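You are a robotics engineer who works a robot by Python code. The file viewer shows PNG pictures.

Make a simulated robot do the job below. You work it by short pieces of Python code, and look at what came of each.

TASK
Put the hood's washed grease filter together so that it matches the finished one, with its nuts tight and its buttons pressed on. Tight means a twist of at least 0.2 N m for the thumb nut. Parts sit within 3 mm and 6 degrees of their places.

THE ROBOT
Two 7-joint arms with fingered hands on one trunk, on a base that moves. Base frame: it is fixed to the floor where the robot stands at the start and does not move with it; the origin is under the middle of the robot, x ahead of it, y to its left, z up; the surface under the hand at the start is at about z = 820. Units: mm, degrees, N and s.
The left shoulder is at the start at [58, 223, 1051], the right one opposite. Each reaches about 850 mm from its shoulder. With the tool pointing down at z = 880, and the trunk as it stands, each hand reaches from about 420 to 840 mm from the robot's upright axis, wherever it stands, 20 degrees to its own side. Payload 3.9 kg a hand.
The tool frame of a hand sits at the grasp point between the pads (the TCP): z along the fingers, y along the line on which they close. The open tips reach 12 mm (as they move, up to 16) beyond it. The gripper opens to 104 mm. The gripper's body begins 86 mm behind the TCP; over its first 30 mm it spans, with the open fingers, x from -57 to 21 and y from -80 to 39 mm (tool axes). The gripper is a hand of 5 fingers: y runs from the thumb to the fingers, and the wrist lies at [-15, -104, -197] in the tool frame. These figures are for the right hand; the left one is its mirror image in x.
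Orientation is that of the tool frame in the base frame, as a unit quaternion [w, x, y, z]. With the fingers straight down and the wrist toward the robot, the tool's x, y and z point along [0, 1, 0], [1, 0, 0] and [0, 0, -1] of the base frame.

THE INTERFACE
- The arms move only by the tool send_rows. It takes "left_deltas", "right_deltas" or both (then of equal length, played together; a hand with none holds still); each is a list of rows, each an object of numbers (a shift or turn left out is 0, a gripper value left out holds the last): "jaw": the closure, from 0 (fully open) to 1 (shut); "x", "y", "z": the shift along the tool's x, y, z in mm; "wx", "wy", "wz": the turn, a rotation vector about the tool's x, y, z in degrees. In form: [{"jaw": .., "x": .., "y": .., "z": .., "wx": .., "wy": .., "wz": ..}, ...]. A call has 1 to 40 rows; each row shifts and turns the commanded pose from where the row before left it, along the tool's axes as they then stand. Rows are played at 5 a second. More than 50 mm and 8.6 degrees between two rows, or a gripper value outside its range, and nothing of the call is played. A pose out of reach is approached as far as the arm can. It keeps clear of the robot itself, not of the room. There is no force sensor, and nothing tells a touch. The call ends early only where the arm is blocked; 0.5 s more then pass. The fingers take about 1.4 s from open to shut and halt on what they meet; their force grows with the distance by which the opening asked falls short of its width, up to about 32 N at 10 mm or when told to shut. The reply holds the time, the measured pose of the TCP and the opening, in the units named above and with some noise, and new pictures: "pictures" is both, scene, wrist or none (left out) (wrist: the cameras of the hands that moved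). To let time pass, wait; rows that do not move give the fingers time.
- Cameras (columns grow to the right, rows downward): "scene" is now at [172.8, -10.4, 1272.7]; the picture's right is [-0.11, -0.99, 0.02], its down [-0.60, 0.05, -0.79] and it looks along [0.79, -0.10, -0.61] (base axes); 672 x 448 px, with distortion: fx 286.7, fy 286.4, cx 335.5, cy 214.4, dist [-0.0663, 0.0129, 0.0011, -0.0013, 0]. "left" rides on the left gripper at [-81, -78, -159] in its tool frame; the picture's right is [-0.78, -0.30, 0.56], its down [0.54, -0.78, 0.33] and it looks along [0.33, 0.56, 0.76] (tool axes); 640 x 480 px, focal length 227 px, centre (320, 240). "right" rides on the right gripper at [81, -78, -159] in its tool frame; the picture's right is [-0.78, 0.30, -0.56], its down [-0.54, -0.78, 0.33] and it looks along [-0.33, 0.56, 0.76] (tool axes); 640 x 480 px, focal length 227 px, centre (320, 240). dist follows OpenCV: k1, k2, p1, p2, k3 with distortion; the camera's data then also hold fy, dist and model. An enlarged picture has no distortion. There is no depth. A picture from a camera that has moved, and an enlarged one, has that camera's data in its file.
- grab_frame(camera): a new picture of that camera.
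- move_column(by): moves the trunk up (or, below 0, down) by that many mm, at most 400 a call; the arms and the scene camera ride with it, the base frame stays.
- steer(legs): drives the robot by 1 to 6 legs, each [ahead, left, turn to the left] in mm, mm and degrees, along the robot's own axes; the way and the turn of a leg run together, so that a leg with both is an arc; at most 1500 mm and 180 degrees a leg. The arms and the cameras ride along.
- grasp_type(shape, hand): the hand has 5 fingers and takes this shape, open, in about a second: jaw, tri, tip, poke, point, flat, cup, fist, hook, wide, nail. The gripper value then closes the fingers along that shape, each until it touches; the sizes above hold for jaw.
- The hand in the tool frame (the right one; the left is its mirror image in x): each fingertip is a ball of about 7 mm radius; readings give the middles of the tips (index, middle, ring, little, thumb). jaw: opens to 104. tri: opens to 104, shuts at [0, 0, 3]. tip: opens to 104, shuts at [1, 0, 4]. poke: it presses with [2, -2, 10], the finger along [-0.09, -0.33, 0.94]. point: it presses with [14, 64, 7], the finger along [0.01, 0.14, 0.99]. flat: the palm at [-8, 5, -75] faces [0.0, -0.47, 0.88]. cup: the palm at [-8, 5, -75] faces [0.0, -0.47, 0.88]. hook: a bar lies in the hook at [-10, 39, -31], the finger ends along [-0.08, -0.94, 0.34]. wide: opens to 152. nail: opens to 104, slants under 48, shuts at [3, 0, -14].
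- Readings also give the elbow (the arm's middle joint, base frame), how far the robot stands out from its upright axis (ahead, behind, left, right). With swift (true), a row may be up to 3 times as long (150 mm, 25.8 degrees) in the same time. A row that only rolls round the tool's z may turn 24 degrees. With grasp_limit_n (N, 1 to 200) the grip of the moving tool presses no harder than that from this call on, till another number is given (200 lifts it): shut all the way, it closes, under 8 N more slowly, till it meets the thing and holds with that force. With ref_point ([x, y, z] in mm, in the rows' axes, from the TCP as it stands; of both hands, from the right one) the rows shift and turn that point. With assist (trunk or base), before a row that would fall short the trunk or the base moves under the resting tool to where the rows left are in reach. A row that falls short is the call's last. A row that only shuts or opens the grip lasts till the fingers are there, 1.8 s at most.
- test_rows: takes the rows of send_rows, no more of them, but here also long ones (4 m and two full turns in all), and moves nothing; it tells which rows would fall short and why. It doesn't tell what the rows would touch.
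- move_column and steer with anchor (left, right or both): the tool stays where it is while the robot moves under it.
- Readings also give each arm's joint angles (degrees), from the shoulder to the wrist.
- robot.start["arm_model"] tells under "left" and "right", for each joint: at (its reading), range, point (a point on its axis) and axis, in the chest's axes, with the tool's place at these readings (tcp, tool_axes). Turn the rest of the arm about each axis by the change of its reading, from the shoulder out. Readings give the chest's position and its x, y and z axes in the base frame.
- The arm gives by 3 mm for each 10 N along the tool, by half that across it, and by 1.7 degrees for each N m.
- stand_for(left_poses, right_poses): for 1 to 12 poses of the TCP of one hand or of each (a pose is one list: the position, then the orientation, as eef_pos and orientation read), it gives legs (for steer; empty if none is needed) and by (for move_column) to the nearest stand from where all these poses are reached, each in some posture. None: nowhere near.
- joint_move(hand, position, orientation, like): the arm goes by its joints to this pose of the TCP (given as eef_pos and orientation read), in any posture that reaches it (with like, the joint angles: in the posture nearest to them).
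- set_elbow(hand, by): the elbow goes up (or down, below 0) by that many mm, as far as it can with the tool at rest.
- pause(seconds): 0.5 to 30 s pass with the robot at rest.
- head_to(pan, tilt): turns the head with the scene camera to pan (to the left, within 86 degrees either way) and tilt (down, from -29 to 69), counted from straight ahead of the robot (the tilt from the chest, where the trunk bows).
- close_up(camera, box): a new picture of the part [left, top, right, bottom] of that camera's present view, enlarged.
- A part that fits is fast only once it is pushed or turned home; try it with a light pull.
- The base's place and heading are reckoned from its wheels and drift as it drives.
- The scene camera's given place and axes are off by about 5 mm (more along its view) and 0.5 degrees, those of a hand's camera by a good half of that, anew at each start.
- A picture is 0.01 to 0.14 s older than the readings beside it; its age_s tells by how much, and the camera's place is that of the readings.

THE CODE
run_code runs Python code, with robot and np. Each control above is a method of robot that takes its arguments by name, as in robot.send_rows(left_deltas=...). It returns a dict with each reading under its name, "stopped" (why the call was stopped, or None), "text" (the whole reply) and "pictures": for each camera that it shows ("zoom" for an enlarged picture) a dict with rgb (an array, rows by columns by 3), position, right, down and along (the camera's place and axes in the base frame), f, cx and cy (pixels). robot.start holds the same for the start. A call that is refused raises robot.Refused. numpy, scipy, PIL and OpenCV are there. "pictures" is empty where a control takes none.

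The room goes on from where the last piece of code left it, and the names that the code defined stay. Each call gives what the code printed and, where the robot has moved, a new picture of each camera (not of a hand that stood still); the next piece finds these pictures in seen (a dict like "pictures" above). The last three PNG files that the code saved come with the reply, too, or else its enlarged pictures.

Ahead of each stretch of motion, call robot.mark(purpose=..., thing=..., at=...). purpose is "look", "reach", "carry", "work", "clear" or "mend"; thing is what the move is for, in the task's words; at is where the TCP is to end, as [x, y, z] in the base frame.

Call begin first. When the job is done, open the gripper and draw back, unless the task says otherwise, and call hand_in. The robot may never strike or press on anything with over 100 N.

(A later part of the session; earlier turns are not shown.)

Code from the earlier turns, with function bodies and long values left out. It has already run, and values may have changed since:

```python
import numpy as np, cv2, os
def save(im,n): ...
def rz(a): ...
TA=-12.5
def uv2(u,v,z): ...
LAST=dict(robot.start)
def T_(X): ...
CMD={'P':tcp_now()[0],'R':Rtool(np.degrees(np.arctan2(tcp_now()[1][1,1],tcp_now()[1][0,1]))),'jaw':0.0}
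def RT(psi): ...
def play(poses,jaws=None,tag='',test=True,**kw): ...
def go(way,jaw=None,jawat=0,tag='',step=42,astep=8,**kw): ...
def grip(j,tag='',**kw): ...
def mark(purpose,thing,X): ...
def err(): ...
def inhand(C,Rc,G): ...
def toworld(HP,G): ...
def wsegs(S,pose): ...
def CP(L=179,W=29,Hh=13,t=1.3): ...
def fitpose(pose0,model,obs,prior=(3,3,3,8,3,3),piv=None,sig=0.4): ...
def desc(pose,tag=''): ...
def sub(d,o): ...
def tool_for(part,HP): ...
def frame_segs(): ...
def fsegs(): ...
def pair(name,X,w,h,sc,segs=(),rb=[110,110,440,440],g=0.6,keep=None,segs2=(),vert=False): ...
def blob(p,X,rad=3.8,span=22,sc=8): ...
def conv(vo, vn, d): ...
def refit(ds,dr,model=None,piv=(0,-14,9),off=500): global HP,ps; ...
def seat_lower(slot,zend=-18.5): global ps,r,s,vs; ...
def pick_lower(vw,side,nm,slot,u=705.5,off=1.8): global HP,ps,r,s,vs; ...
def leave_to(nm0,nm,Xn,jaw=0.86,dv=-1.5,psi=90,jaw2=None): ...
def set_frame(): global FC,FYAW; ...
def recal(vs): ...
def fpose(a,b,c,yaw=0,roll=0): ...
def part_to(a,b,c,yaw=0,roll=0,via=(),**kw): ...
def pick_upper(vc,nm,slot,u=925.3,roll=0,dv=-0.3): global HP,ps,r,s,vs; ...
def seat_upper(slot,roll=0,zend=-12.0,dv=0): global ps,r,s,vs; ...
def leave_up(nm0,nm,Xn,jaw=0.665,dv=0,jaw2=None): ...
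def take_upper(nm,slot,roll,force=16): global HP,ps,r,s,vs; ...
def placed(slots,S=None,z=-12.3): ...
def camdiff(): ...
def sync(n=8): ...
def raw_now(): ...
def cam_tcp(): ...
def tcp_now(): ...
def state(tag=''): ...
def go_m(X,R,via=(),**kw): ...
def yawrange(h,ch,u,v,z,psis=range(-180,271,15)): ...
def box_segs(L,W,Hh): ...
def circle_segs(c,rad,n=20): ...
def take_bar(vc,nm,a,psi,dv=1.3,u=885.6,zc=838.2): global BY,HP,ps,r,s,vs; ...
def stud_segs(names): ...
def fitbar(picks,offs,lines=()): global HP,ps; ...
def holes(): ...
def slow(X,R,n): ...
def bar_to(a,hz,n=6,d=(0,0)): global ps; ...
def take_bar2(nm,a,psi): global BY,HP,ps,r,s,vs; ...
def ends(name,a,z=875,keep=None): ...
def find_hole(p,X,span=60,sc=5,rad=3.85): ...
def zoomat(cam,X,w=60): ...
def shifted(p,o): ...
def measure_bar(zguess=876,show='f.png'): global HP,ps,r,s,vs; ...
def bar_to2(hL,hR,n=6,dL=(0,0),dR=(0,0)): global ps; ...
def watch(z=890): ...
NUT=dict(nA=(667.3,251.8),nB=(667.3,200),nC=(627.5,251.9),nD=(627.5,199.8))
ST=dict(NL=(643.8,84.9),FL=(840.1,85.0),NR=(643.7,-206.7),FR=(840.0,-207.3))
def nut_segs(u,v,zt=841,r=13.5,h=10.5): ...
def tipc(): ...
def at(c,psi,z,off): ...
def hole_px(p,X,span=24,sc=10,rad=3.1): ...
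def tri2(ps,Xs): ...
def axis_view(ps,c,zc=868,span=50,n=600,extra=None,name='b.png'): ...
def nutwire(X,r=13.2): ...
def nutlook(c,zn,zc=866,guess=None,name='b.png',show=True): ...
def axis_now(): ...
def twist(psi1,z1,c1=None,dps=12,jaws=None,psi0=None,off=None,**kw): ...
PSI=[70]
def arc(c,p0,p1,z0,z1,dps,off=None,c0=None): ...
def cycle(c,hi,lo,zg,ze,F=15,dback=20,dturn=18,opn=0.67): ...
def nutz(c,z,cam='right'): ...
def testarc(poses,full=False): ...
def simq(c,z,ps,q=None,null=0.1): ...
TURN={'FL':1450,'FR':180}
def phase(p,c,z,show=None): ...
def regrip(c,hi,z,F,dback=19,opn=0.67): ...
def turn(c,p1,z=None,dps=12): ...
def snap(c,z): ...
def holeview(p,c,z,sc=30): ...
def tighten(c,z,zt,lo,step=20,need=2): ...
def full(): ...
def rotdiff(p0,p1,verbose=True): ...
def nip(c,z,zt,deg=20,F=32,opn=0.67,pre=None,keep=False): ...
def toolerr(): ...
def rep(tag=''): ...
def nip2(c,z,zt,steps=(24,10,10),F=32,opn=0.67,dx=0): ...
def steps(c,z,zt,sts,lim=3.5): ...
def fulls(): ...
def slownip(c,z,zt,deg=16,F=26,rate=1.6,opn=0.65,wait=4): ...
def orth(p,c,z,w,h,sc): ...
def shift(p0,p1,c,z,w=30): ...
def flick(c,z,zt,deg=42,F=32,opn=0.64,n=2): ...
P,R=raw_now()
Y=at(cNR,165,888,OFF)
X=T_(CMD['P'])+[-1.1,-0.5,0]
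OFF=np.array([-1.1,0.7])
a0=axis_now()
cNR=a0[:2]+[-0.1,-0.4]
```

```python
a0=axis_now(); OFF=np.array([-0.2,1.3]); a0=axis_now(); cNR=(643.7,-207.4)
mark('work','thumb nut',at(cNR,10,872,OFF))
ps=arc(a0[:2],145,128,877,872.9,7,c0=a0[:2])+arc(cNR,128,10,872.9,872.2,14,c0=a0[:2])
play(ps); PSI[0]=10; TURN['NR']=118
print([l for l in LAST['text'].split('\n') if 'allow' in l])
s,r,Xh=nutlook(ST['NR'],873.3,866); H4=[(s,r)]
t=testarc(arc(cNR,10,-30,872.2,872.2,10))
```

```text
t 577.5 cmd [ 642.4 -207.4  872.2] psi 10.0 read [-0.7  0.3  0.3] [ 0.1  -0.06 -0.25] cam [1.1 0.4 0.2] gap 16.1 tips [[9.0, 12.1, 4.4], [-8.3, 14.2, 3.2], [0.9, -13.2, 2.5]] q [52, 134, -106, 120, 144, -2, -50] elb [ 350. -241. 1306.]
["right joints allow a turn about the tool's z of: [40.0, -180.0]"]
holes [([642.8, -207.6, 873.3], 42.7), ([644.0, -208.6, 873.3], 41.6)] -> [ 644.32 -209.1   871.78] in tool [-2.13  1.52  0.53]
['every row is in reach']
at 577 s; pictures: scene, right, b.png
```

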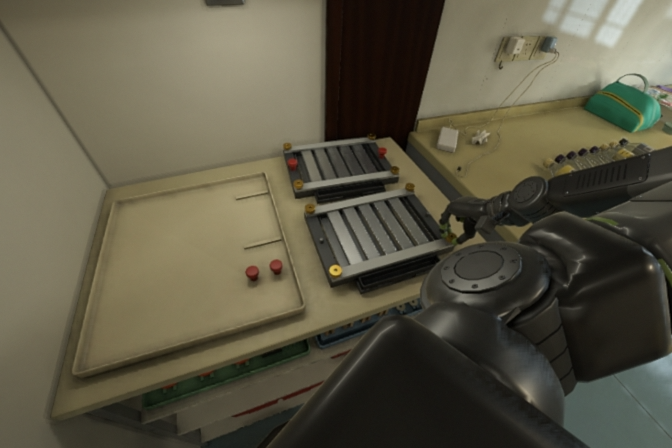

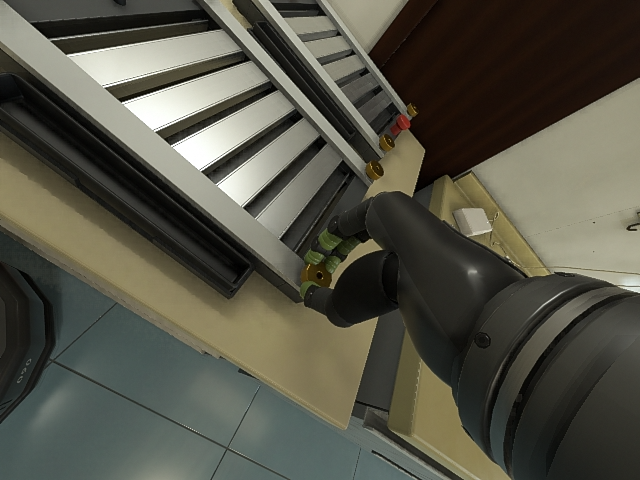

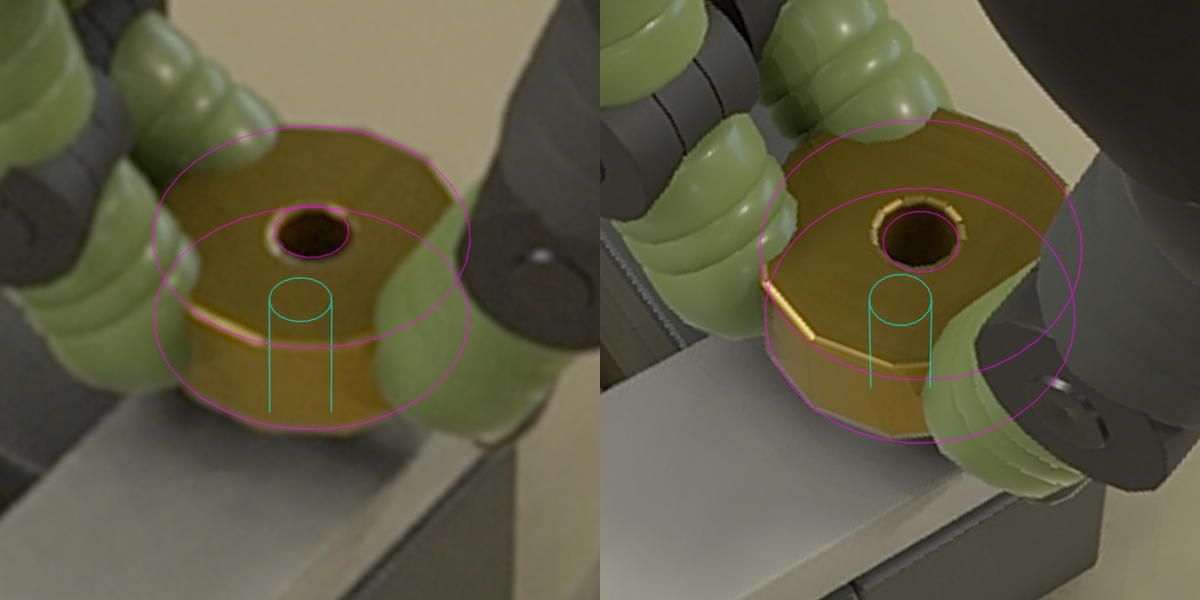

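```python
cNR=(643.8,-207.8); z=873.3
CMD['P'],CMD['R']=sync()
for i in range(7):
    mark('work','thumb nut',at(cNR,14,z-2,OFF))
    cycle(cNR,180,14,z-1.1,z-1.55,F=12,dback=19,dturn=16); TURN['NR']+=166; z-=166/360
    r,Y=nutz(cNR,z); s=zoomat('scene',uv2(*cNR,870),56); H4.append((s,r)); print(Y.round(2),round(z,2)); rep()
    CMD['P'],CMD['R']=sync()
    if np.hypot(*toolerr()[0][:2])>3.5: break
axis_view([h[0] for h in H4[-5:]],ST['NR'],862,n=390,name='a.png')
save(np.hstack([holeview(h[1],cNR,870) for h in H4[-5:]]),'b.png')
```

```text
sync: true cmd - mine [-0.37 -0.07  0.05] [ 0.    0.01 -0.06] rms 0.57
 t 584.4 cmd [ 642.5 -207.9  871.8] psi 14.0 read [-0.5  0.6 -1.8] [-0.06 -0.1  -0.04] cam [1.9 1.2 0.7] gap 20.9 tips [[9.3, 15.9, 4.7], [-9.1, 15.4, 4.7], [0.0, -18.4, 2.8]] q [58, 134, -107, 118, 132, -7, -43] elb [ 341. -246. 1290.]
[ 643.5  -208.32  873.32] 872.84
    psi 14 tool shift [0.7 0.9 0.5] lag -0.03 tips [9.3, 15.9] [-9.1, 15.4] [0.0, -18.4]
sync: true cmd - mine [ 0.57 -0.26  0.8 ] [-0.01 -0.    0.02] rms 0.46
 t 591.1 cmd [ 642.5 -207.9  871.3] psi 14.0 read [-0.8 -0.1 -1.7] [ 0.1  -0.06  0.12] cam [ 1.5  0.4 -2.1] gap 24.5 tips [[9.5, 17.0, 3.1], [-9.0, 17.4, 2.8], [0.5, -18.1, 2.1]] q [60, 135, -108, 118, 131, -8, -43] elb [ 339. -246. 1288.]
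[ 643.93 -207.57  873.56] 872.38
    psi 14 tool shift [0.1 0.3 1.9] lag 0.12 tips [9.5, 17.0] [-9.0, 17.4] [0.5, -18.1]
sync: true cmd - mine [-0.19 -0.21  0.15] [0.01 0.01 0.  ] rms 0.55
 t 597.7 cmd [ 642.5 -207.9  870.8] psi 14.0 read [-0.7  0.2 -0.9] [ 0.26 -0.02 -0.04] cam [ 0.7  1.2 -0. ] gap 18.3 tips [[9.5, 15.2, 3.8], [-8.7, 16.9, 3.5], [0.3, -17.2, 3.4]] q [60, 135, -108, 118, 128, -9, -41] elb [ 334. -244. 1285.]
[ 643.61 -208.13  872.37] 871.92
    psi 14 tool shift [0.7 0.2 0.5] lag 0.03 tips [9.5, 15.2] [-8.7, 16.9] [0.3, -17.2]
sync: true cmd - mine [-0.15 -0.24  0.47] [ 0.   -0.01 -0.  ] rms 0.48
 t 604.4 cmd [ 642.5 -207.9  870.4] psi 14.0 read [-0.2  0.7  0.3] [ 0.32  0.07 -0.04] cam [1.8 0.6 0.4] gap 18.9 tips [[9.5, 15.2, 3.8], [-8.7, 16.9, 3.5], [0.3, -17.2, 3.4]] q [61, 134, -109, 117, 124, -9, -36] elb [ 333. -249. 1284.]
[ 643.81 -207.78  873.15] 871.46
    psi 14 tool shift [ 0.5  0.9 -0.4] lag -0.02 tips [9.5, 15.2] [-8.7, 16.9] [0.3, -17.2]
sync: true cmd - mine [-0.01 -0.14  0.2 ] [-0.   -0.01  0.  ] rms 0.43
 t 611.1 cmd [ 642.5 -207.9  869.9] psi 14.0 read [0.3 0.7 0.9] [ 0.19 -0.12 -0.04] cam [2.1 0.6 0.9] gap 18.3 tips [[9.5, 15.2, 3.8], [-9.7, 15.6, 3.9], [-0.4, -17.8, 2.6]] q [61, 134, -109, 117, 124, -9, -36] elb [ 335. -249. 1284.]
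[ 643.73 -207.92  872.04] 870.99
    psi 14 tool shift [ 0.3  1.3 -0.9] lag -0.03 tips [9.5, 15.2] [-9.7, 15.6] [-0.4, -17.8]
sync: true cmd - mine [-0.12 -0.03  0.69] [0.01 0.01 0.  ] rms 0.48
 t 617.8 cmd [ 642.5 -207.9  869.4] psi 14.0 read [ 0.1  0.5 -1.2] [ 0.35 -0.08  0.28] cam [ 0.7 -0.1 -0.1] gap 18.6 tips [[9.5, 15.2, 3.8], [-9.8, 17.0, 4.4], [-0.4, -17.8, 2.6]] q [62, 134, -109, 117, 123, -9, -37] elb [ 329. -252. 1280.]
[ 643.51 -208.31  871.61] 870.53
    psi 14 tool shift [0.1 0.4 0.7] lag 0.27 tips [9.5, 15.2] [-9.8, 17.0] [-0.4, -17.8]
sync: true cmd - mine [-0.29 -0.24  0.45] [-0.01 -0.01 -0.01] rms 0.55
 t 624.5 cmd [ 642.5 -207.9  869. ] psi 14.0 read [-0.3  0.3 -0.7] [ 0.04 -0.16  0.12] cam [1.6 0.6 1.6] gap 19.6 tips [[8.7, 17.3, 4.0], [-8.8, 17.8, 4.2], [-1.4, -16.4, 2.9]] q [61, 134, -109, 117, 124, -8, -38] elb [ 334. -248. 1284.]
[ 643.8  -207.79  871.46] 870.07
    psi 14 tool shift [ 0.3  0.7 -0.4] lag 0.11 tips [8.7, 17.3] [-8.8, 17.8] [-1.4, -16.4]
sync: true cmd - mine [-0.2  -0.14  0.05] [0.01 0.02 0.01] rms 0.42
at 625 s; pictures: scene, right, a.png, b.png
```

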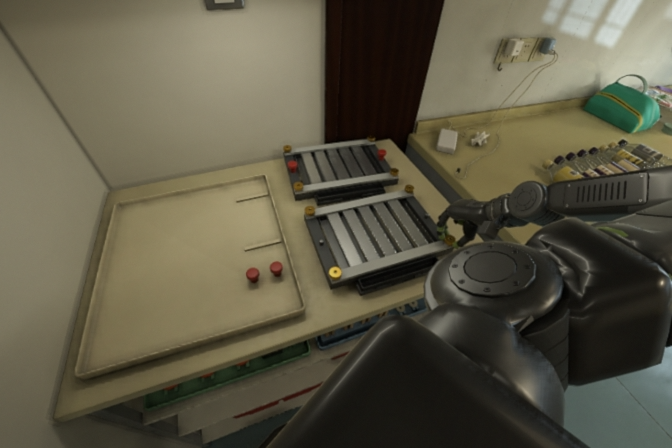

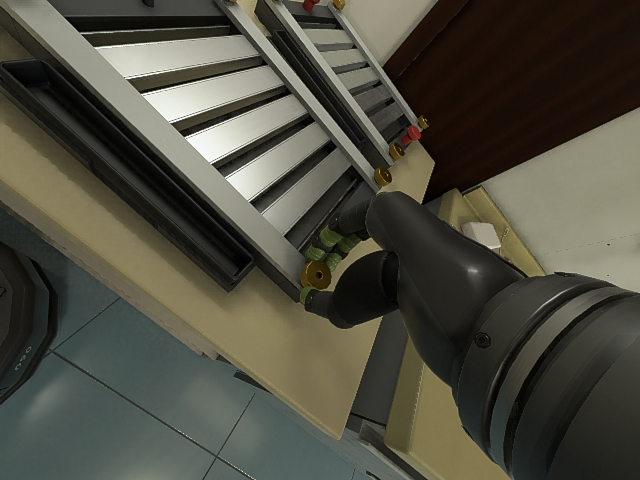

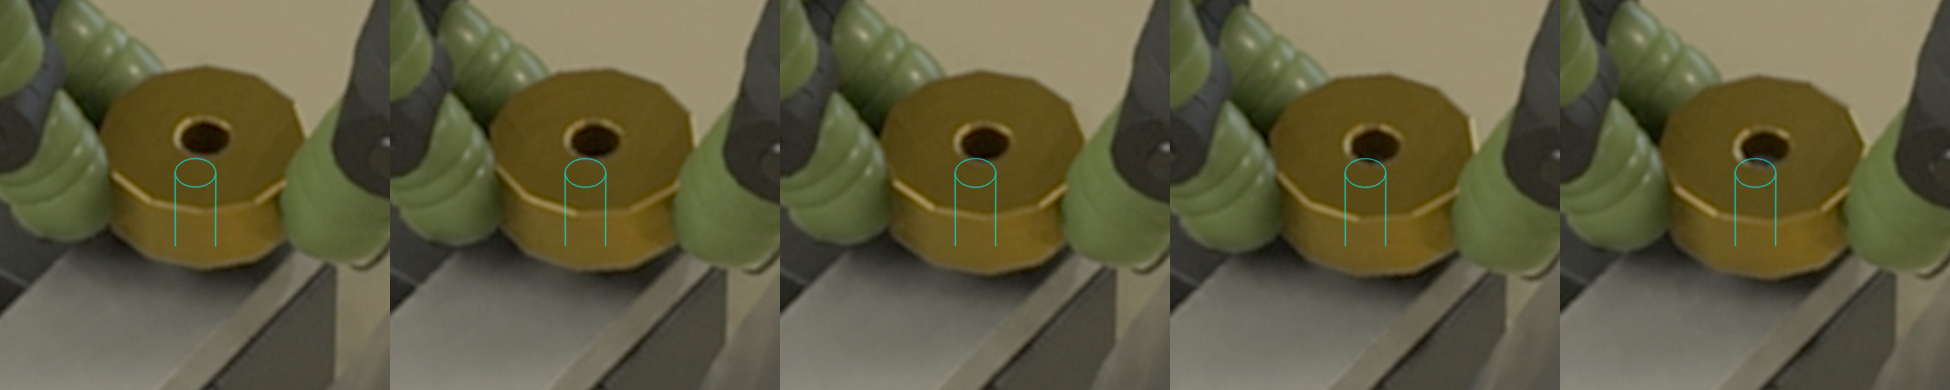

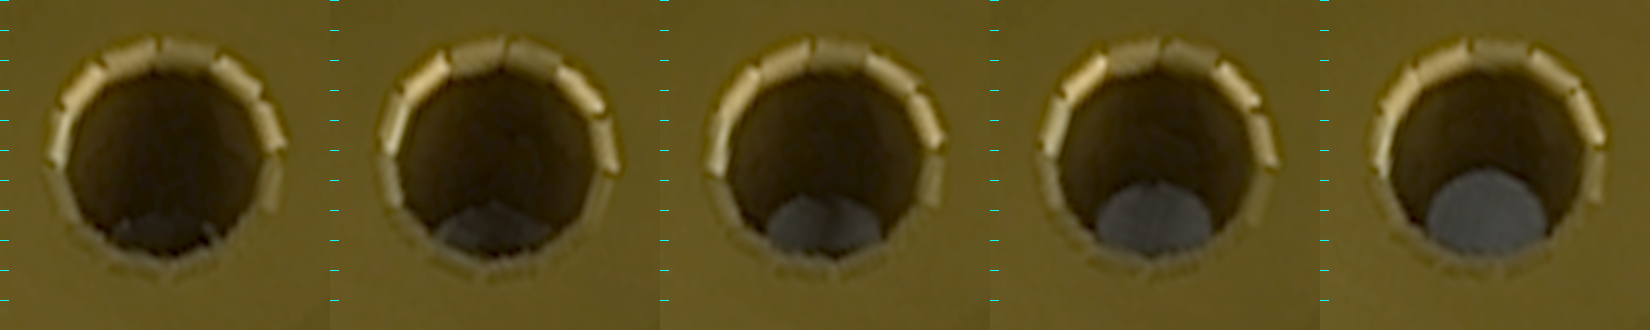

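```python
for i in range(2):
    mark('work','thumb nut',at(cNR,14,z-2,OFF))
    cycle(cNR,138,14,z-1.4,z-1.75,F=12,dback=19,dturn=16); TURN['NR']+=124; z-=124/360
    r,Y=nutz(cNR,z); s=zoomat('scene',uv2(*cNR,870),56); H4.append((s,r)); print(Y.round(2),round(z,2)); rep()
    CMD['P'],CMD['R']=sync()
    if np.hypot(*toolerr()[0][:2])>3.5: break
axis_view([h[0] for h in H4[-3:]],ST['NR'],858,n=600,name='a.png')
save(np.hstack([holeview(h[1],cNR,870) for h in H4[-3:]]),'b.png')
r_,a=snap(cNR,870)
```

```text
t 630.4 cmd [ 642.5 -207.9  868.3] psi 14.0 read [ 0.5  0.6 -1.6] [0.38 0.17 0.12] cam [ 2.   0.3 -0.6] gap 18.8 tips [[8.7, 17.3, 4.0], [-8.9, 16.2, 4.2], [-0.3, -17.5, 2.7]] q [62, 134, -109, 117, 122, -9, -36] elb [ 336. -252. 1282.]
[ 643.89 -207.64  869.9 ] 869.73
    psi 14 tool shift [0.1 1.4 1.1] lag 0.11 tips [8.7, 17.3] [-8.9, 16.2] [-0.3, -17.5]
sync: true cmd - mine [-0.27  0.01  0.16] [-0.01  0.   -0.01] rms 0.34
 t 636.3 cmd [ 642.5 -207.9  868. ] psi 14.0 read [-0.7  0.4 -0.1] [0.34 0.33 0.28] cam [ 1.2  1.4 -0.1] gap 20.5 tips [[8.2, 16.5, 4.2], [-8.7, 16.2, 4.2], [-1.8, -17.2, 2.1]] q [61, 134, -109, 117, 125, -9, -38] elb [ 339. -250. 1285.]
[ 643.64 -208.08  870.26] 869.38
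    psi 14 tool shift [0.8 0.5 0.1] lag 0.27 tips [8.2, 16.5] [-8.7, 16.2] [-1.8, -17.2]
sync: true cmd - mine [-0.02  0.14  0.38] [ 0.   -0.01 -0.01] rms 0.44
phase 6.9 in hand 22.9 score 1.49
at 636 s; pictures: scene, a.png, b.png
```

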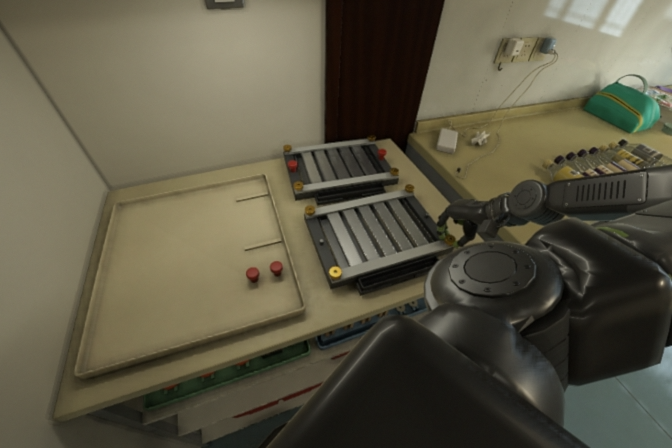

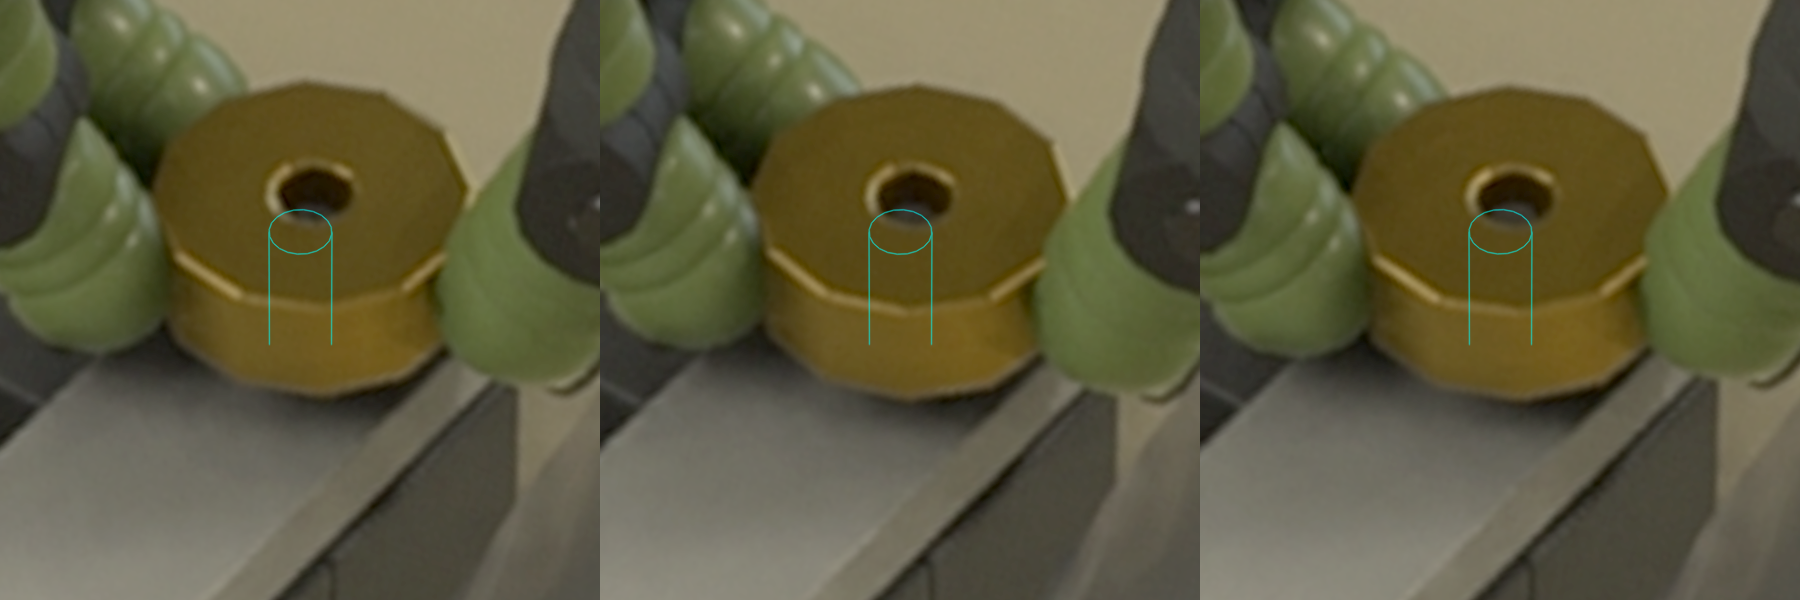

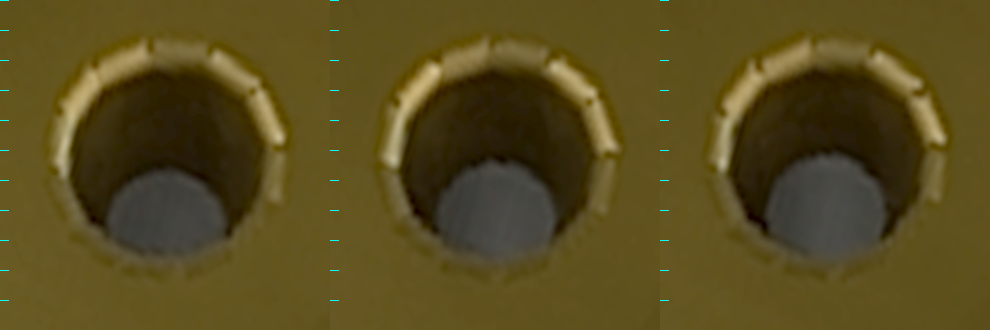

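```python
mark('work','thumb nut',at(cNR,50,867.3,OFF))
regrip(cNR,172,867.3,20)
r_,a=snap(cNR,869.6); A=[a]; rep('gripped')
def steps(c,z,zt,sts,lim=3.2,need=2):
    still=0
    for st in sts:
        play(arc(c,PSI[0],PSI[0]-st,z,z,7),tag=None); PSI[0]-=st
        r_,a=snap(c,zt); A.append(a); d=(A[-2][0]-a[0]+4)%30-4; rep('turned %.1f gap %.1f'%(d,LAST['right_finger_gap']))
        still=still+1 if d<4 else 0
        if np.hypot(*toolerr()[0][:2])>lim+1 or still>=need: return True
    return False
steps(cNR,867.3,869.5,(20,20,20,20,20))
save(np.hstack([cv2.resize(a[1],(330,330)) for a in A[-6:]]),'b.png')
```

```text
t 640.7 cmd [ 645.1 -208.2  867.3] psi 172.0 read [ 0.  -0.2 -1.3] [ 0.    0.   -0.02] cam [-0.7 -3.  -0.1] gap 22.3 tips [[8.9, 16.5, 3.0], [-9.3, 17.3, 3.5], [-0.1, -15.3, 2.4]] q [84, 105, -105, 92, 105, -102, -159] elb [ 482. -254. 1184.]
phase 8.6 in hand 16.6 score 1.24
   gripped psi 172 tool shift [1.7 0.1 0.7] lag 0.01 tips [8.9, 16.5] [-9.3, 17.3] [-0.1, -15.3]
phase 27.7 in hand 25.7 score 1.26
   turned 10.9 gap 20.7 psi 152 tool shift [ 1.6 -0.   1.2] lag 0.06 tips [8.8, 16.4] [-9.3, 18.1] [-2.2, -16.4]
phase 6.6 in hand 24.6 score 1.27
   turned 21.1 gap 21.3 psi 132 tool shift [ 1.1 -0.7  1.3] lag 0.26 tips [9.6, 17.3] [-9.3, 18.1] [-0.8, -16.4]
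phase 16.9 in hand 24.9 score 1.71
   turned 19.8 gap 21.5 psi 112 tool shift [ 1.3 -0.4  0.9] lag 0.07 tips [9.6, 17.3] [-9.3, 18.1] [-0.8, -16.4]
phase 27.9 in hand 25.9 score 2.11
   turned 19.0 gap 21.5 psi 92 tool shift [ 0.7 -0.5  1.5] lag 0.29 tips [9.6, 17.3] [-9.4, 16.7] [-0.8, -16.4]
phase 16.5 in hand 4.5 score 1.9
   turned 11.4 gap 21.2 psi 72 tool shift [-1.8 -0.  -0. ] lag 0.38 tips [8.1, 18.3] [-8.8, 15.6] [-0.8, -16.4]
at 646 s; pictures: scene, right, b.png
```

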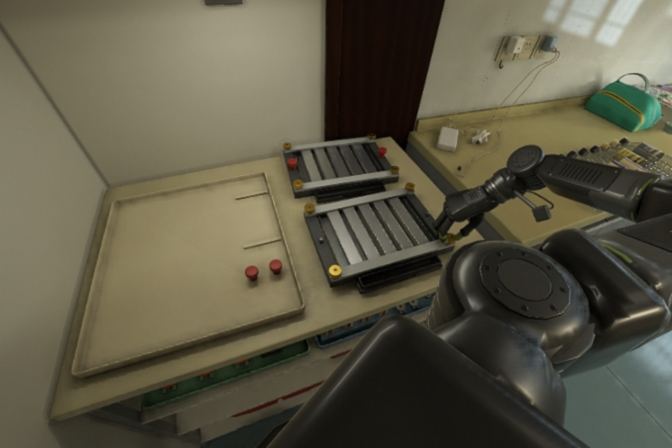

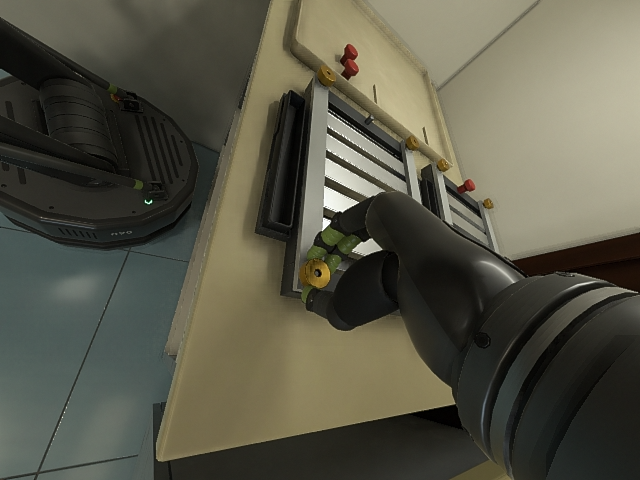

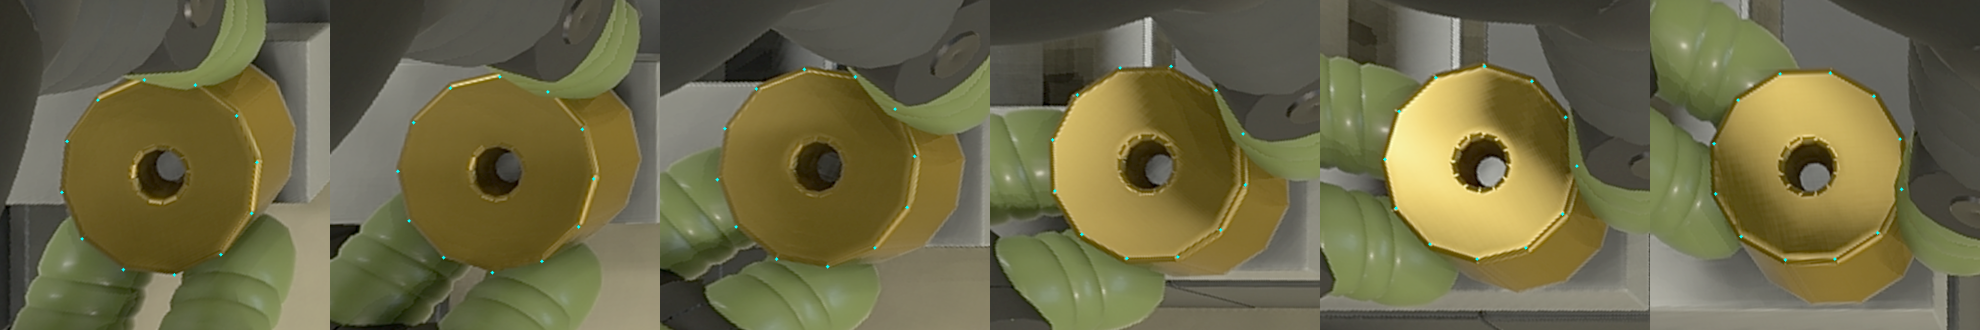

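```python
ps=arc(cNR,72,57,867.3,867.3,6)
play([(CMD['P'],CMD['R'])]+ps,[1.0]+[None]*len(ps),tag=None,grasp_limit_n=30); PSI[0]=57
r_,a=snap(cNR,869.5); A.append(a); d=(A[-2][0]-a[0]+4)%30-4; rep('turned %.1f gap %.1f'%(d,LAST['right_finger_gap']))
if np.hypot(*toolerr()[0][:2])<4: steps(cNR,867.3,869.5,(15,15),need=1)
save(np.hstack([cv2.resize(a[1],(330,330)) for a in A[-4:]]),'b.png')
```

```text
phase 13.6 in hand 16.6 score 1.44
   turned 2.9 gap 16.8 psi 57 tool shift [-1.2 -0.7  0.9] lag 0.67 tips [9.1, 17.0] [-10.3, 14.7] [-3.7, -15.5]
phase 0.3 in hand 18.3 score 1.31
   turned 13.3 gap 16.5 psi 42 tool shift [-0.6  0.   0.9] lag 0.91 tips [8.4, 16.0] [-10.3, 14.7] [0.0, -16.6]
phase 20.2 in hand 23.2 score 1.41
   turned 10.1 gap 16.4 psi 27 tool shift [-1.3  0.1  0.7] lag 0.71 tips [8.4, 16.0] [-10.3, 14.7] [0.0, -16.6]
at 649 s; pictures: scene, right, b.png
```

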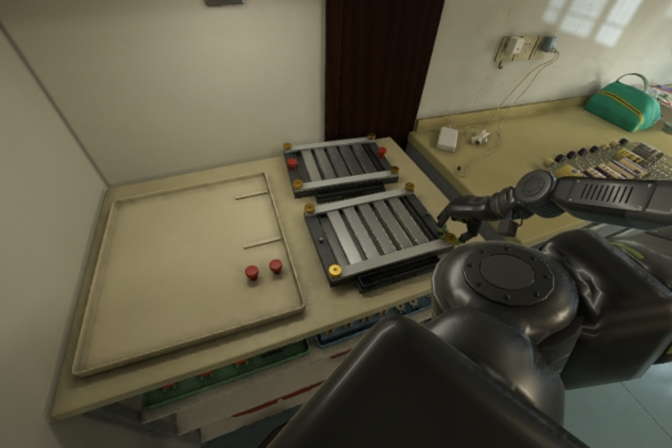

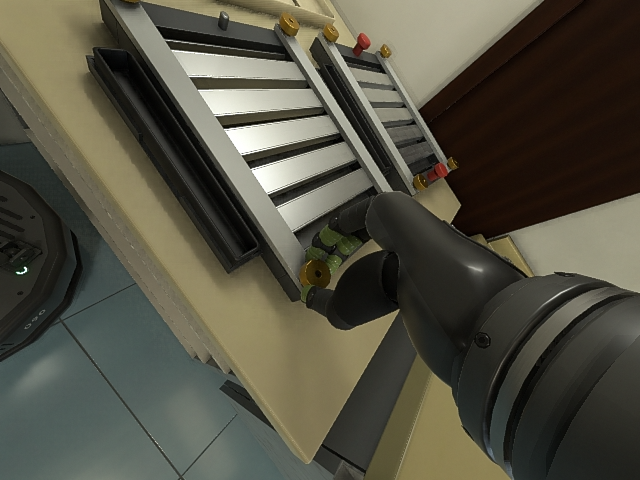

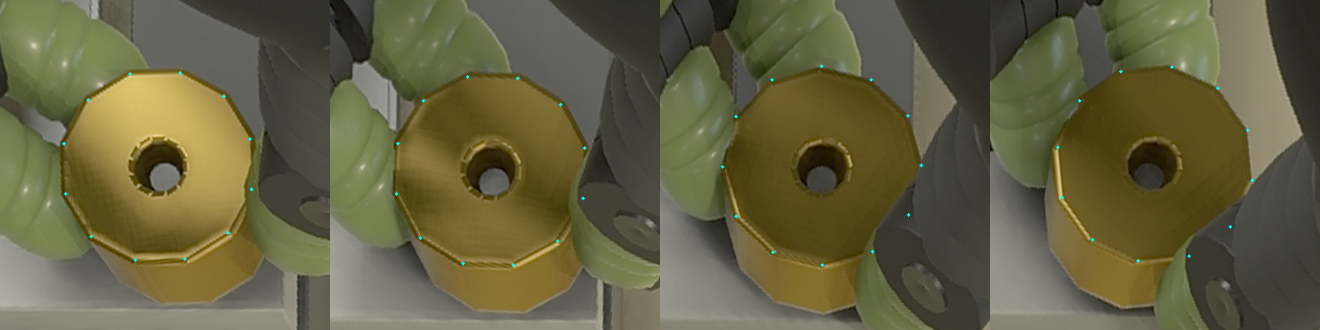

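```python
f0=full(); q0=np.array(LAST['right_joint angles']); grip(0.66,tag=None); f1=full(); x=rotdiff(f0,f1); r_,a=snap(cNR,869.5); rep('free')
print((np.array(LAST['right_joint angles'])-q0).round(1))
s=zoomat('scene',uv2(*cNR,870),56); axis_view([H4[-1][0],s],ST['NR'],858,n=600,name='a.png')
save(holeview(r_,cNR,869.5),'b.png'); PH={'NR':a[0]}
```

```text
n 165 near 109 turn [-0.   -0.03 -0.75] shift [ 0.26 -0.17 -1.22] med res 0.12 => twist N m 0.44
phase 21.7 in hand 24.7 score 1.55
   free psi 27 tool shift [-1.7  0.   1.2] lag -0.03 tips [8.8, 24.4] [-9.3, 25.4] [0.2, -25.5]
[-0.4  0.  -0.1  0.3 -0.2  0.9  0.7]
at 651 s; pictures: scene, right, a.png, b.png
```

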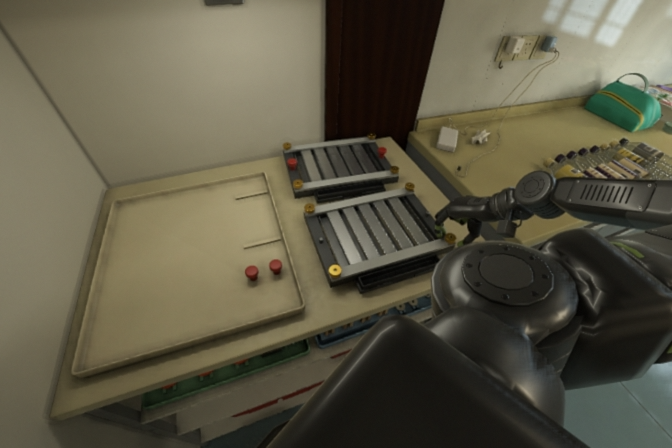

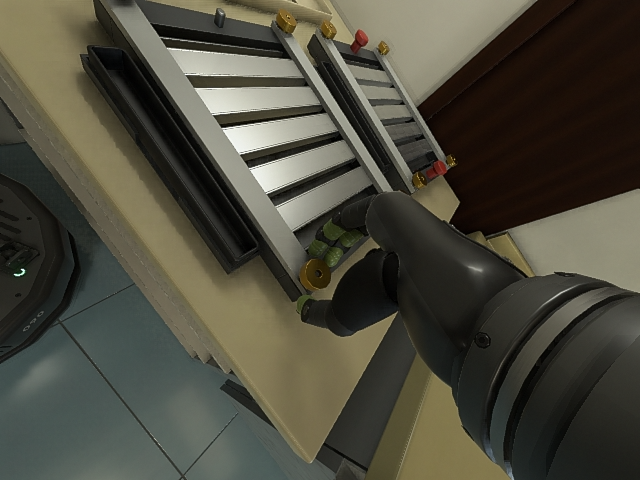

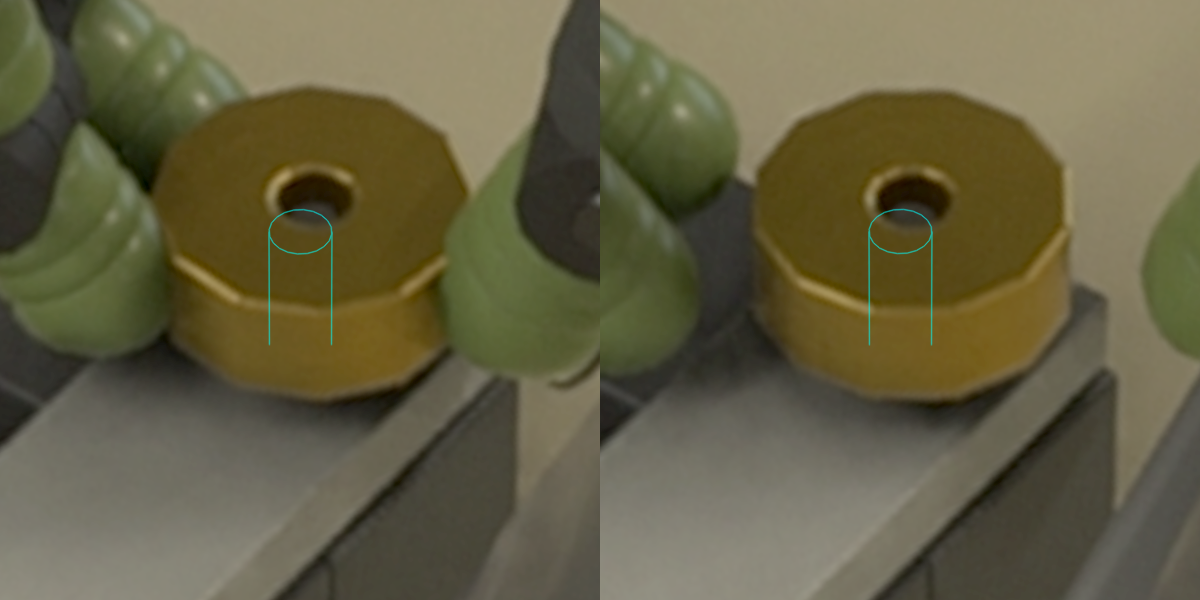

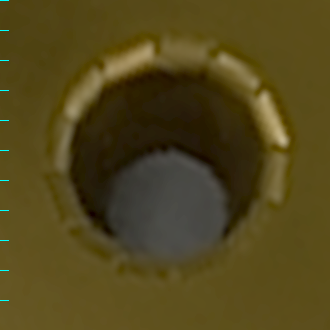

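```python
CMD['P'],CMD['R']=sync()
cFR=(839.9,-207.7); X0=T_(CMD['P']); X=at(cFR,71,880,OFF)
mark('reach','thumb nut',at(cFR,71,867.3,OFF))
go([((X0[0]+1,X0[1],888),29),((700,-207,903),42),((X[0]-6,X[1],896),68),(X,71)],step=34); PSI[0]=71
s,r,Xh=nutlook(ST['FR'],869.6,866); a=phase(r,cFR,869.6); print(a[0])
```

```text
sync: true cmd - mine [ 0.15 -0.52  0.3 ] [-0.02 -0.    0.01] rms 0.41
 t 653.2 cmd [ 839.3 -208.9  880. ] psi 71.0 read [ 1.4 -0.  -0.3] [-0.11  0.12 -0.19] cam [ 2.3 -0.3 -1.6] gap 36.6 tips [[9.2, 24.1, 4.2], [-9.3, 25.4, 4.3], [0.2, -25.5, 3.2]] q [83, 91, -106, 53, 145, -71, -97] elb [ 545. -225. 1175.]
holes [([838.8, -208.1, 869.6], 39.0), ([839.6, -208.2, 869.6], 37.0)] -> [ 839.35 -208.28  869.44] in tool [1.72 0.18 9.69]
26.442510066333625
at 653 s; pictures: scene, right, b.png
```

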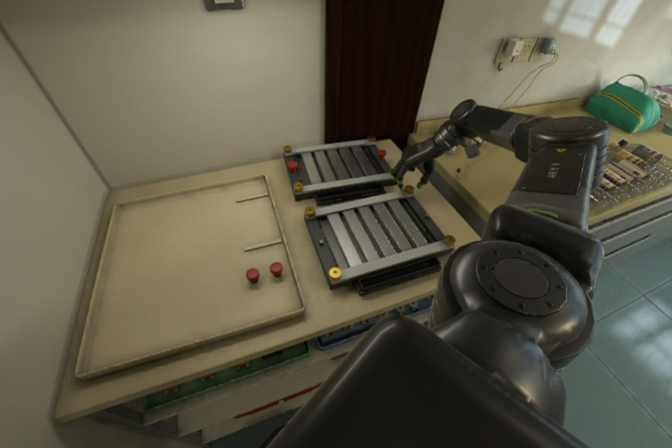

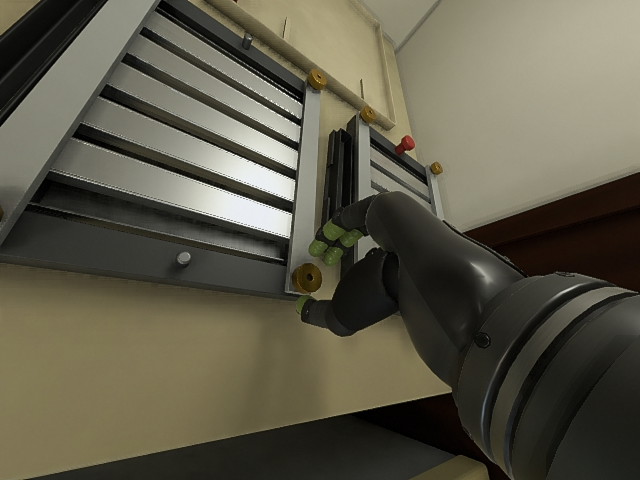

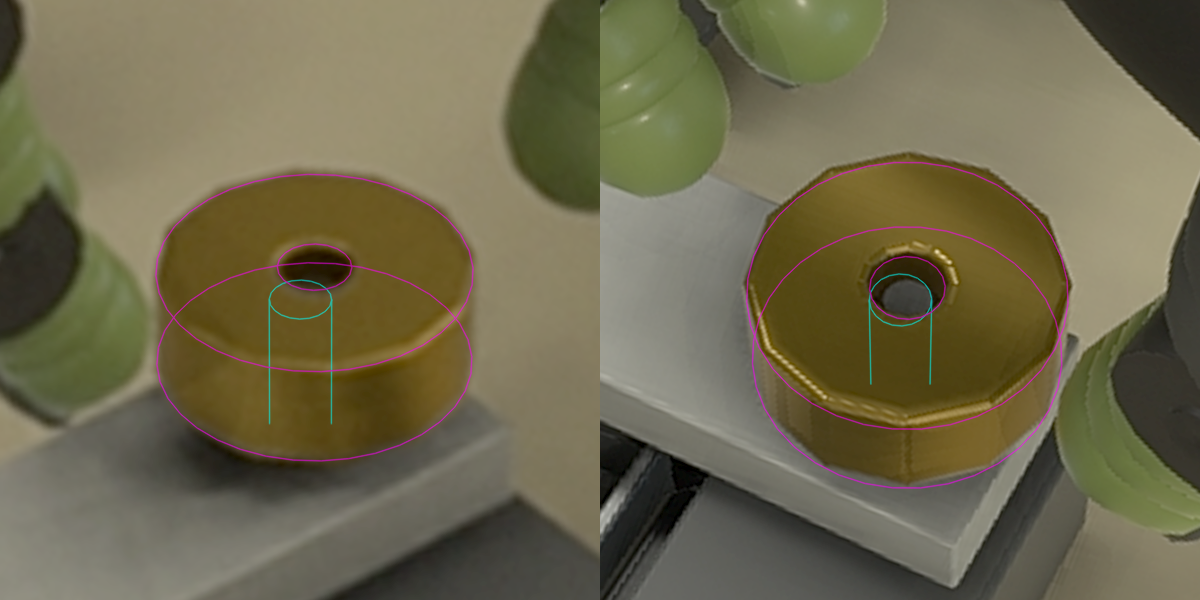

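```python
cFR=(839.2,-207.5)
def descend_grip(c,z,F):
    X=np.array(at(c,PSI[0],z,OFF)); X0=T_(CMD['P'])
    play([(rz(TA)@(X0+(X-X0)*k),RT(PSI[0])) for k in (0.45,0.85,1,1)],[None,None,None,0.9],tag=None,grasp_limit_n=F)
descend_grip(cFR,867.2,20)
r_,a=snap(cFR,869.4); A=[a]; rep('gripped gap %.1f'%LAST['right_finger_gap'])
mark('work','thumb nut',at(cFR,35,867.2,OFF))
steps(cFR,867.2,869.4,(16,))
def harder(c,z,zt,st,F=30):
    ps=arc(c,PSI[0],PSI[0]-st,z,z,6)
    play([(CMD['P'],CMD['R'])]+ps,[1.0]+[None]*len(ps),tag=None,grasp_limit_n=F); PSI[0]-=st
    r_,a=snap(c,zt); A.append(a); d=(A[-2][0]-a[0]+4)%30-4; rep('turned %.1f gap %.1f'%(d,LAST['right_finger_gap']))
if toolerr()[1]<0.55 and np.hypot(*toolerr()[0][:2])<4: harder(cFR,867.2,869.4,12)
save(np.hstack([cv2.resize(a[1],(330,330)) for a in A[-4:]]),'b.png')
```

```text
phase 27.4 in hand 16.4 score 1.5
   gripped gap 23.2 psi 71 tool shift [-1.1  0.3  0.8] lag -0.2 tips [9.5, 17.0] [-9.1, 16.2] [0.0, -15.6]
phase 27.3 in hand 2.3 score 1.55
   turned 0.1 gap 19.6 psi 55 tool shift [-0.3  0.6  0.8] lag 0.27 tips [8.7, 13.9] [-7.5, 17.7] [-4.0, -14.3]
phase 27.8 in hand 14.8 score 1.65
   turned -0.4 gap 17.0 psi 43 tool shift [-1.3  1.   1. ] lag 0.62 tips [8.6, 14.7] [-12.3, 14.1] [-5.1, -13.2]
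at 658 s; pictures: scene, right, b.png
```

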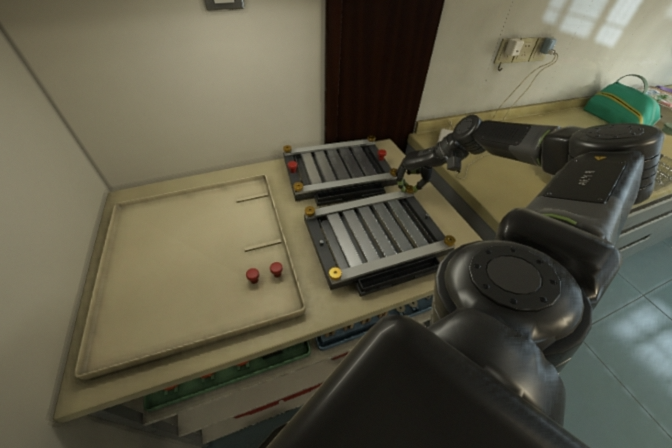

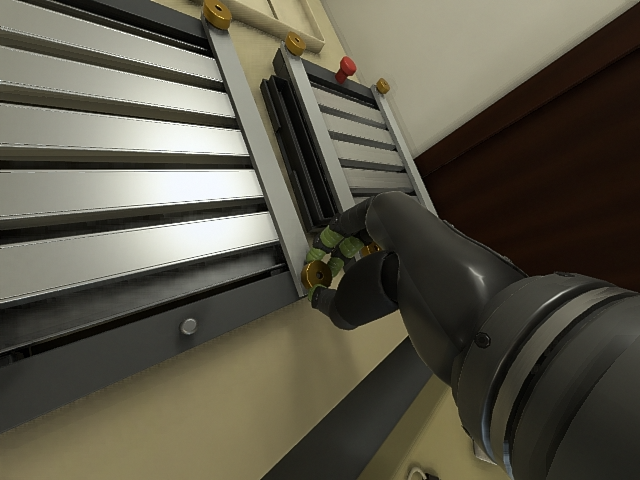

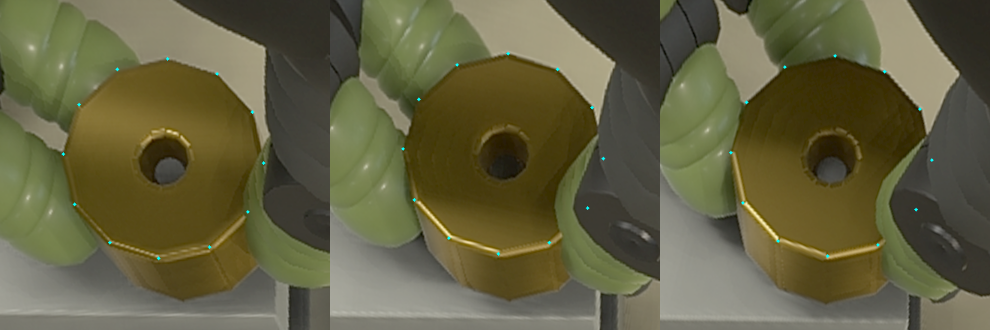

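```python
f0=full(); grip(0.66,tag=None); f1=full(); x=rotdiff(f0,f1); r_,a=snap(cFR,869.4); rep('free'); PH['FR']=a[0]
if x[2]<-0.45:
    CMD['P'],CMD['R']=sync()
    cFL=(840.0,84.2); X0=T_(CMD['P']); X=at(cFL,84,880,OFF)
    mark('reach','thumb nut',at(cFL,84,867.2,OFF))
    go([((X0[0],X0[1]+1,888),45),((838,-140,903),55),((X[0],X[1]-14,898),80),(X,84)],step=38); PSI[0]=84
    s,r,Xh=nutlook(ST['FL'],869.4,866); a=phase(r,cFL,869.4); print(a[0])
```

```text
n 206 near 199 turn [-0.    0.01 -0.31] shift [-0.51 -0.65  0.91] med res 0.42 => twist N m 0.18
phase 27.3 in hand 14.3 score 1.9
   free psi 43 tool shift [-1.  -0.3  0.5] lag 0.23 tips [9.4, 24.9] [-8.9, 25.6] [-1.5, -26.5]
at 659 s; pictures: scene, right, 3205_zoom.png, 3206_zoom.png, 3207_zoom.png
```

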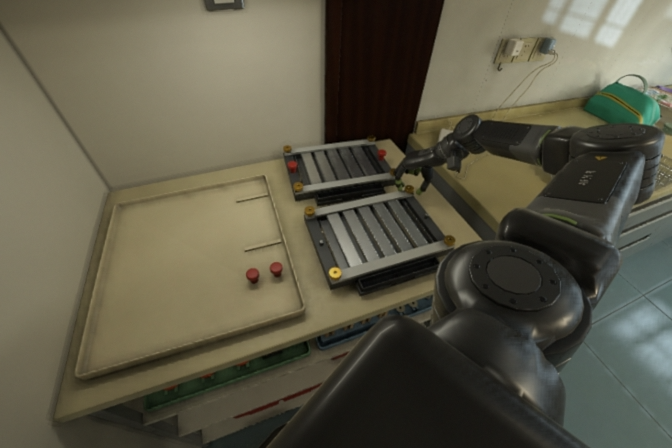

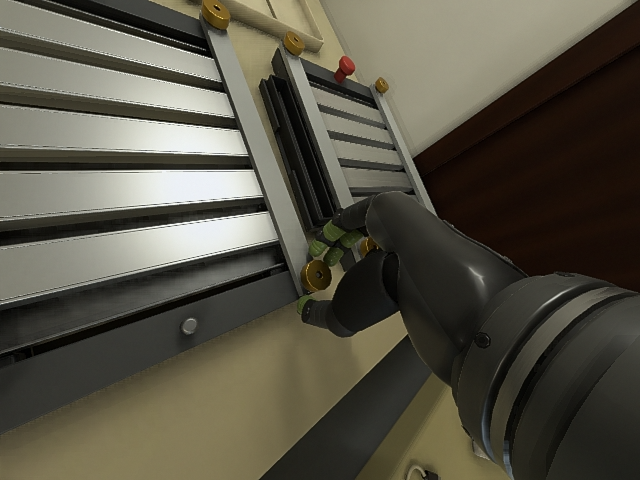

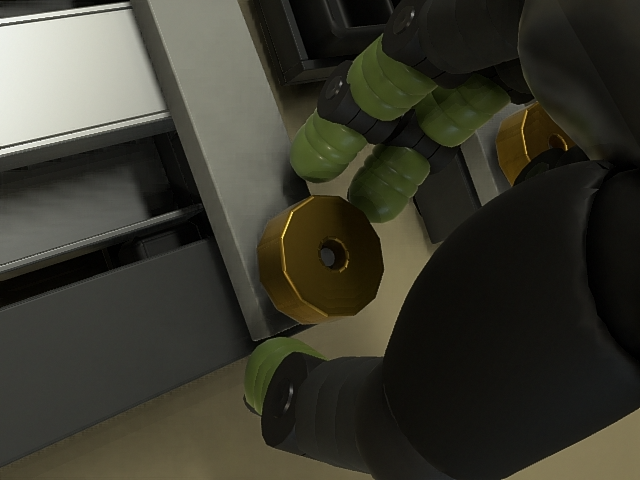

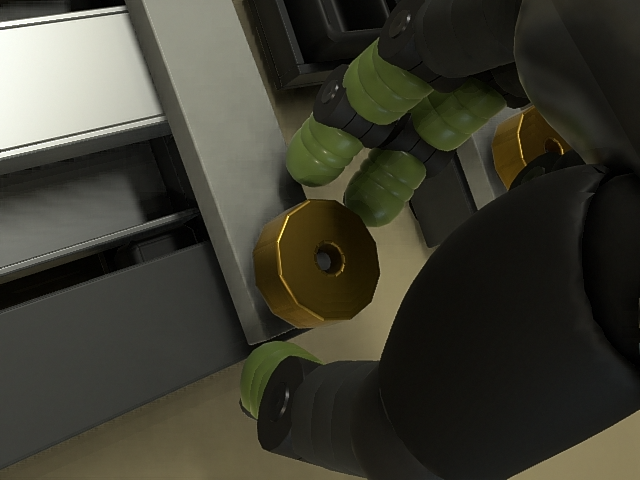

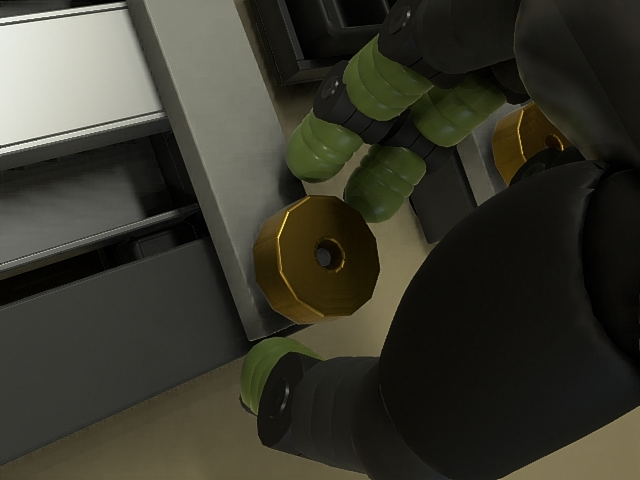

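```python
import os,glob
print(os.getcwd()); fs=sorted(glob.glob('*')); print(len(fs),fs[:10],fs[-12:])
```

```text
/workdir/runs/start0
29 ['a.png', 'b.png', 'c.png', 'd.png', 'e.png', 'e2.png', 'f.png', 'f_l.png', 'f_r.png', 'f_s.png'] ['o2.png', 'o3.png', 'pics', 'printed.txt', 'r.png', 'ref.png', 'ref2.png', 's.png', 't_l.png', 't_r.png', 't_s.png', 'z.png']
at 659 s; pictures: none, as the robot has not moved
```

```python
fs=sorted(glob.glob('pics/*')); print(len(fs)); rs=[f for f in fs if 'right' in f]; print(len(rs),rs[-5:])
from PIL import Image
im=Image.open(rs[-1]); print(im.info)
```

```text
5458
1592 ['pics/991_right.png', 'pics/998_right.json', 'pics/998_right.png', 'pics/999_right.json', 'pics/999_right.png']
{}
at 659 s; pictures: none, as the robot has not moved
```

```python
import json
js=sorted(glob.glob('pics/*_right.json'),key=lambda f:int(os.path.basename(f).split('_')[0]))
print(json.load(open(js[-1])))
tgt=uv2(840.7,-206.2,869.1)+RT(-139)@np.array([81,-78,-159.])
cand=[]
for f in js:
    d=json.load(open(f)); p=np.array(d['position'])
    if np.linalg.norm(p-tgt)<9 and int(os.path.basename(f).split('_')[0])>1500: cand.append((f,d))
for f,d in cand: print(f,d['position'],d.get('t'),d.get('age_s'))
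```

```text
{'position': [665.4, -357.5, 1025.0], 'right': [0.6522, -0.5188, 0.5528], 'down': [-0.3963, -0.8549, -0.3347], 'along': [0.6462, -0.0008, -0.7631], 'f': 226.8, 'cx': 320.0, 'cy': 240.0, 'age_s': 0.029}
pics/2077_right.json [883.5, -415.4, 1027.6] None 0.03
pics/2078_right.json [883.5, -415.4, 1027.6] None 0.03
pics/2083_right.json [883.5, -415.4, 1027.6] None 0.03
pics/2084_right.json [883.5, -415.4, 1027.6] None 0.03
pics/2096_right.json [882.8, -417.0, 1027.1] None 0.031
pics/2097_right.json [882.8, -417.0, 1027.1] None 0.031
pics/2102_right.json [882.8, -417.0, 1027.1] None 0.031
at 659 s; pictures: none, as the robot has not moved
```

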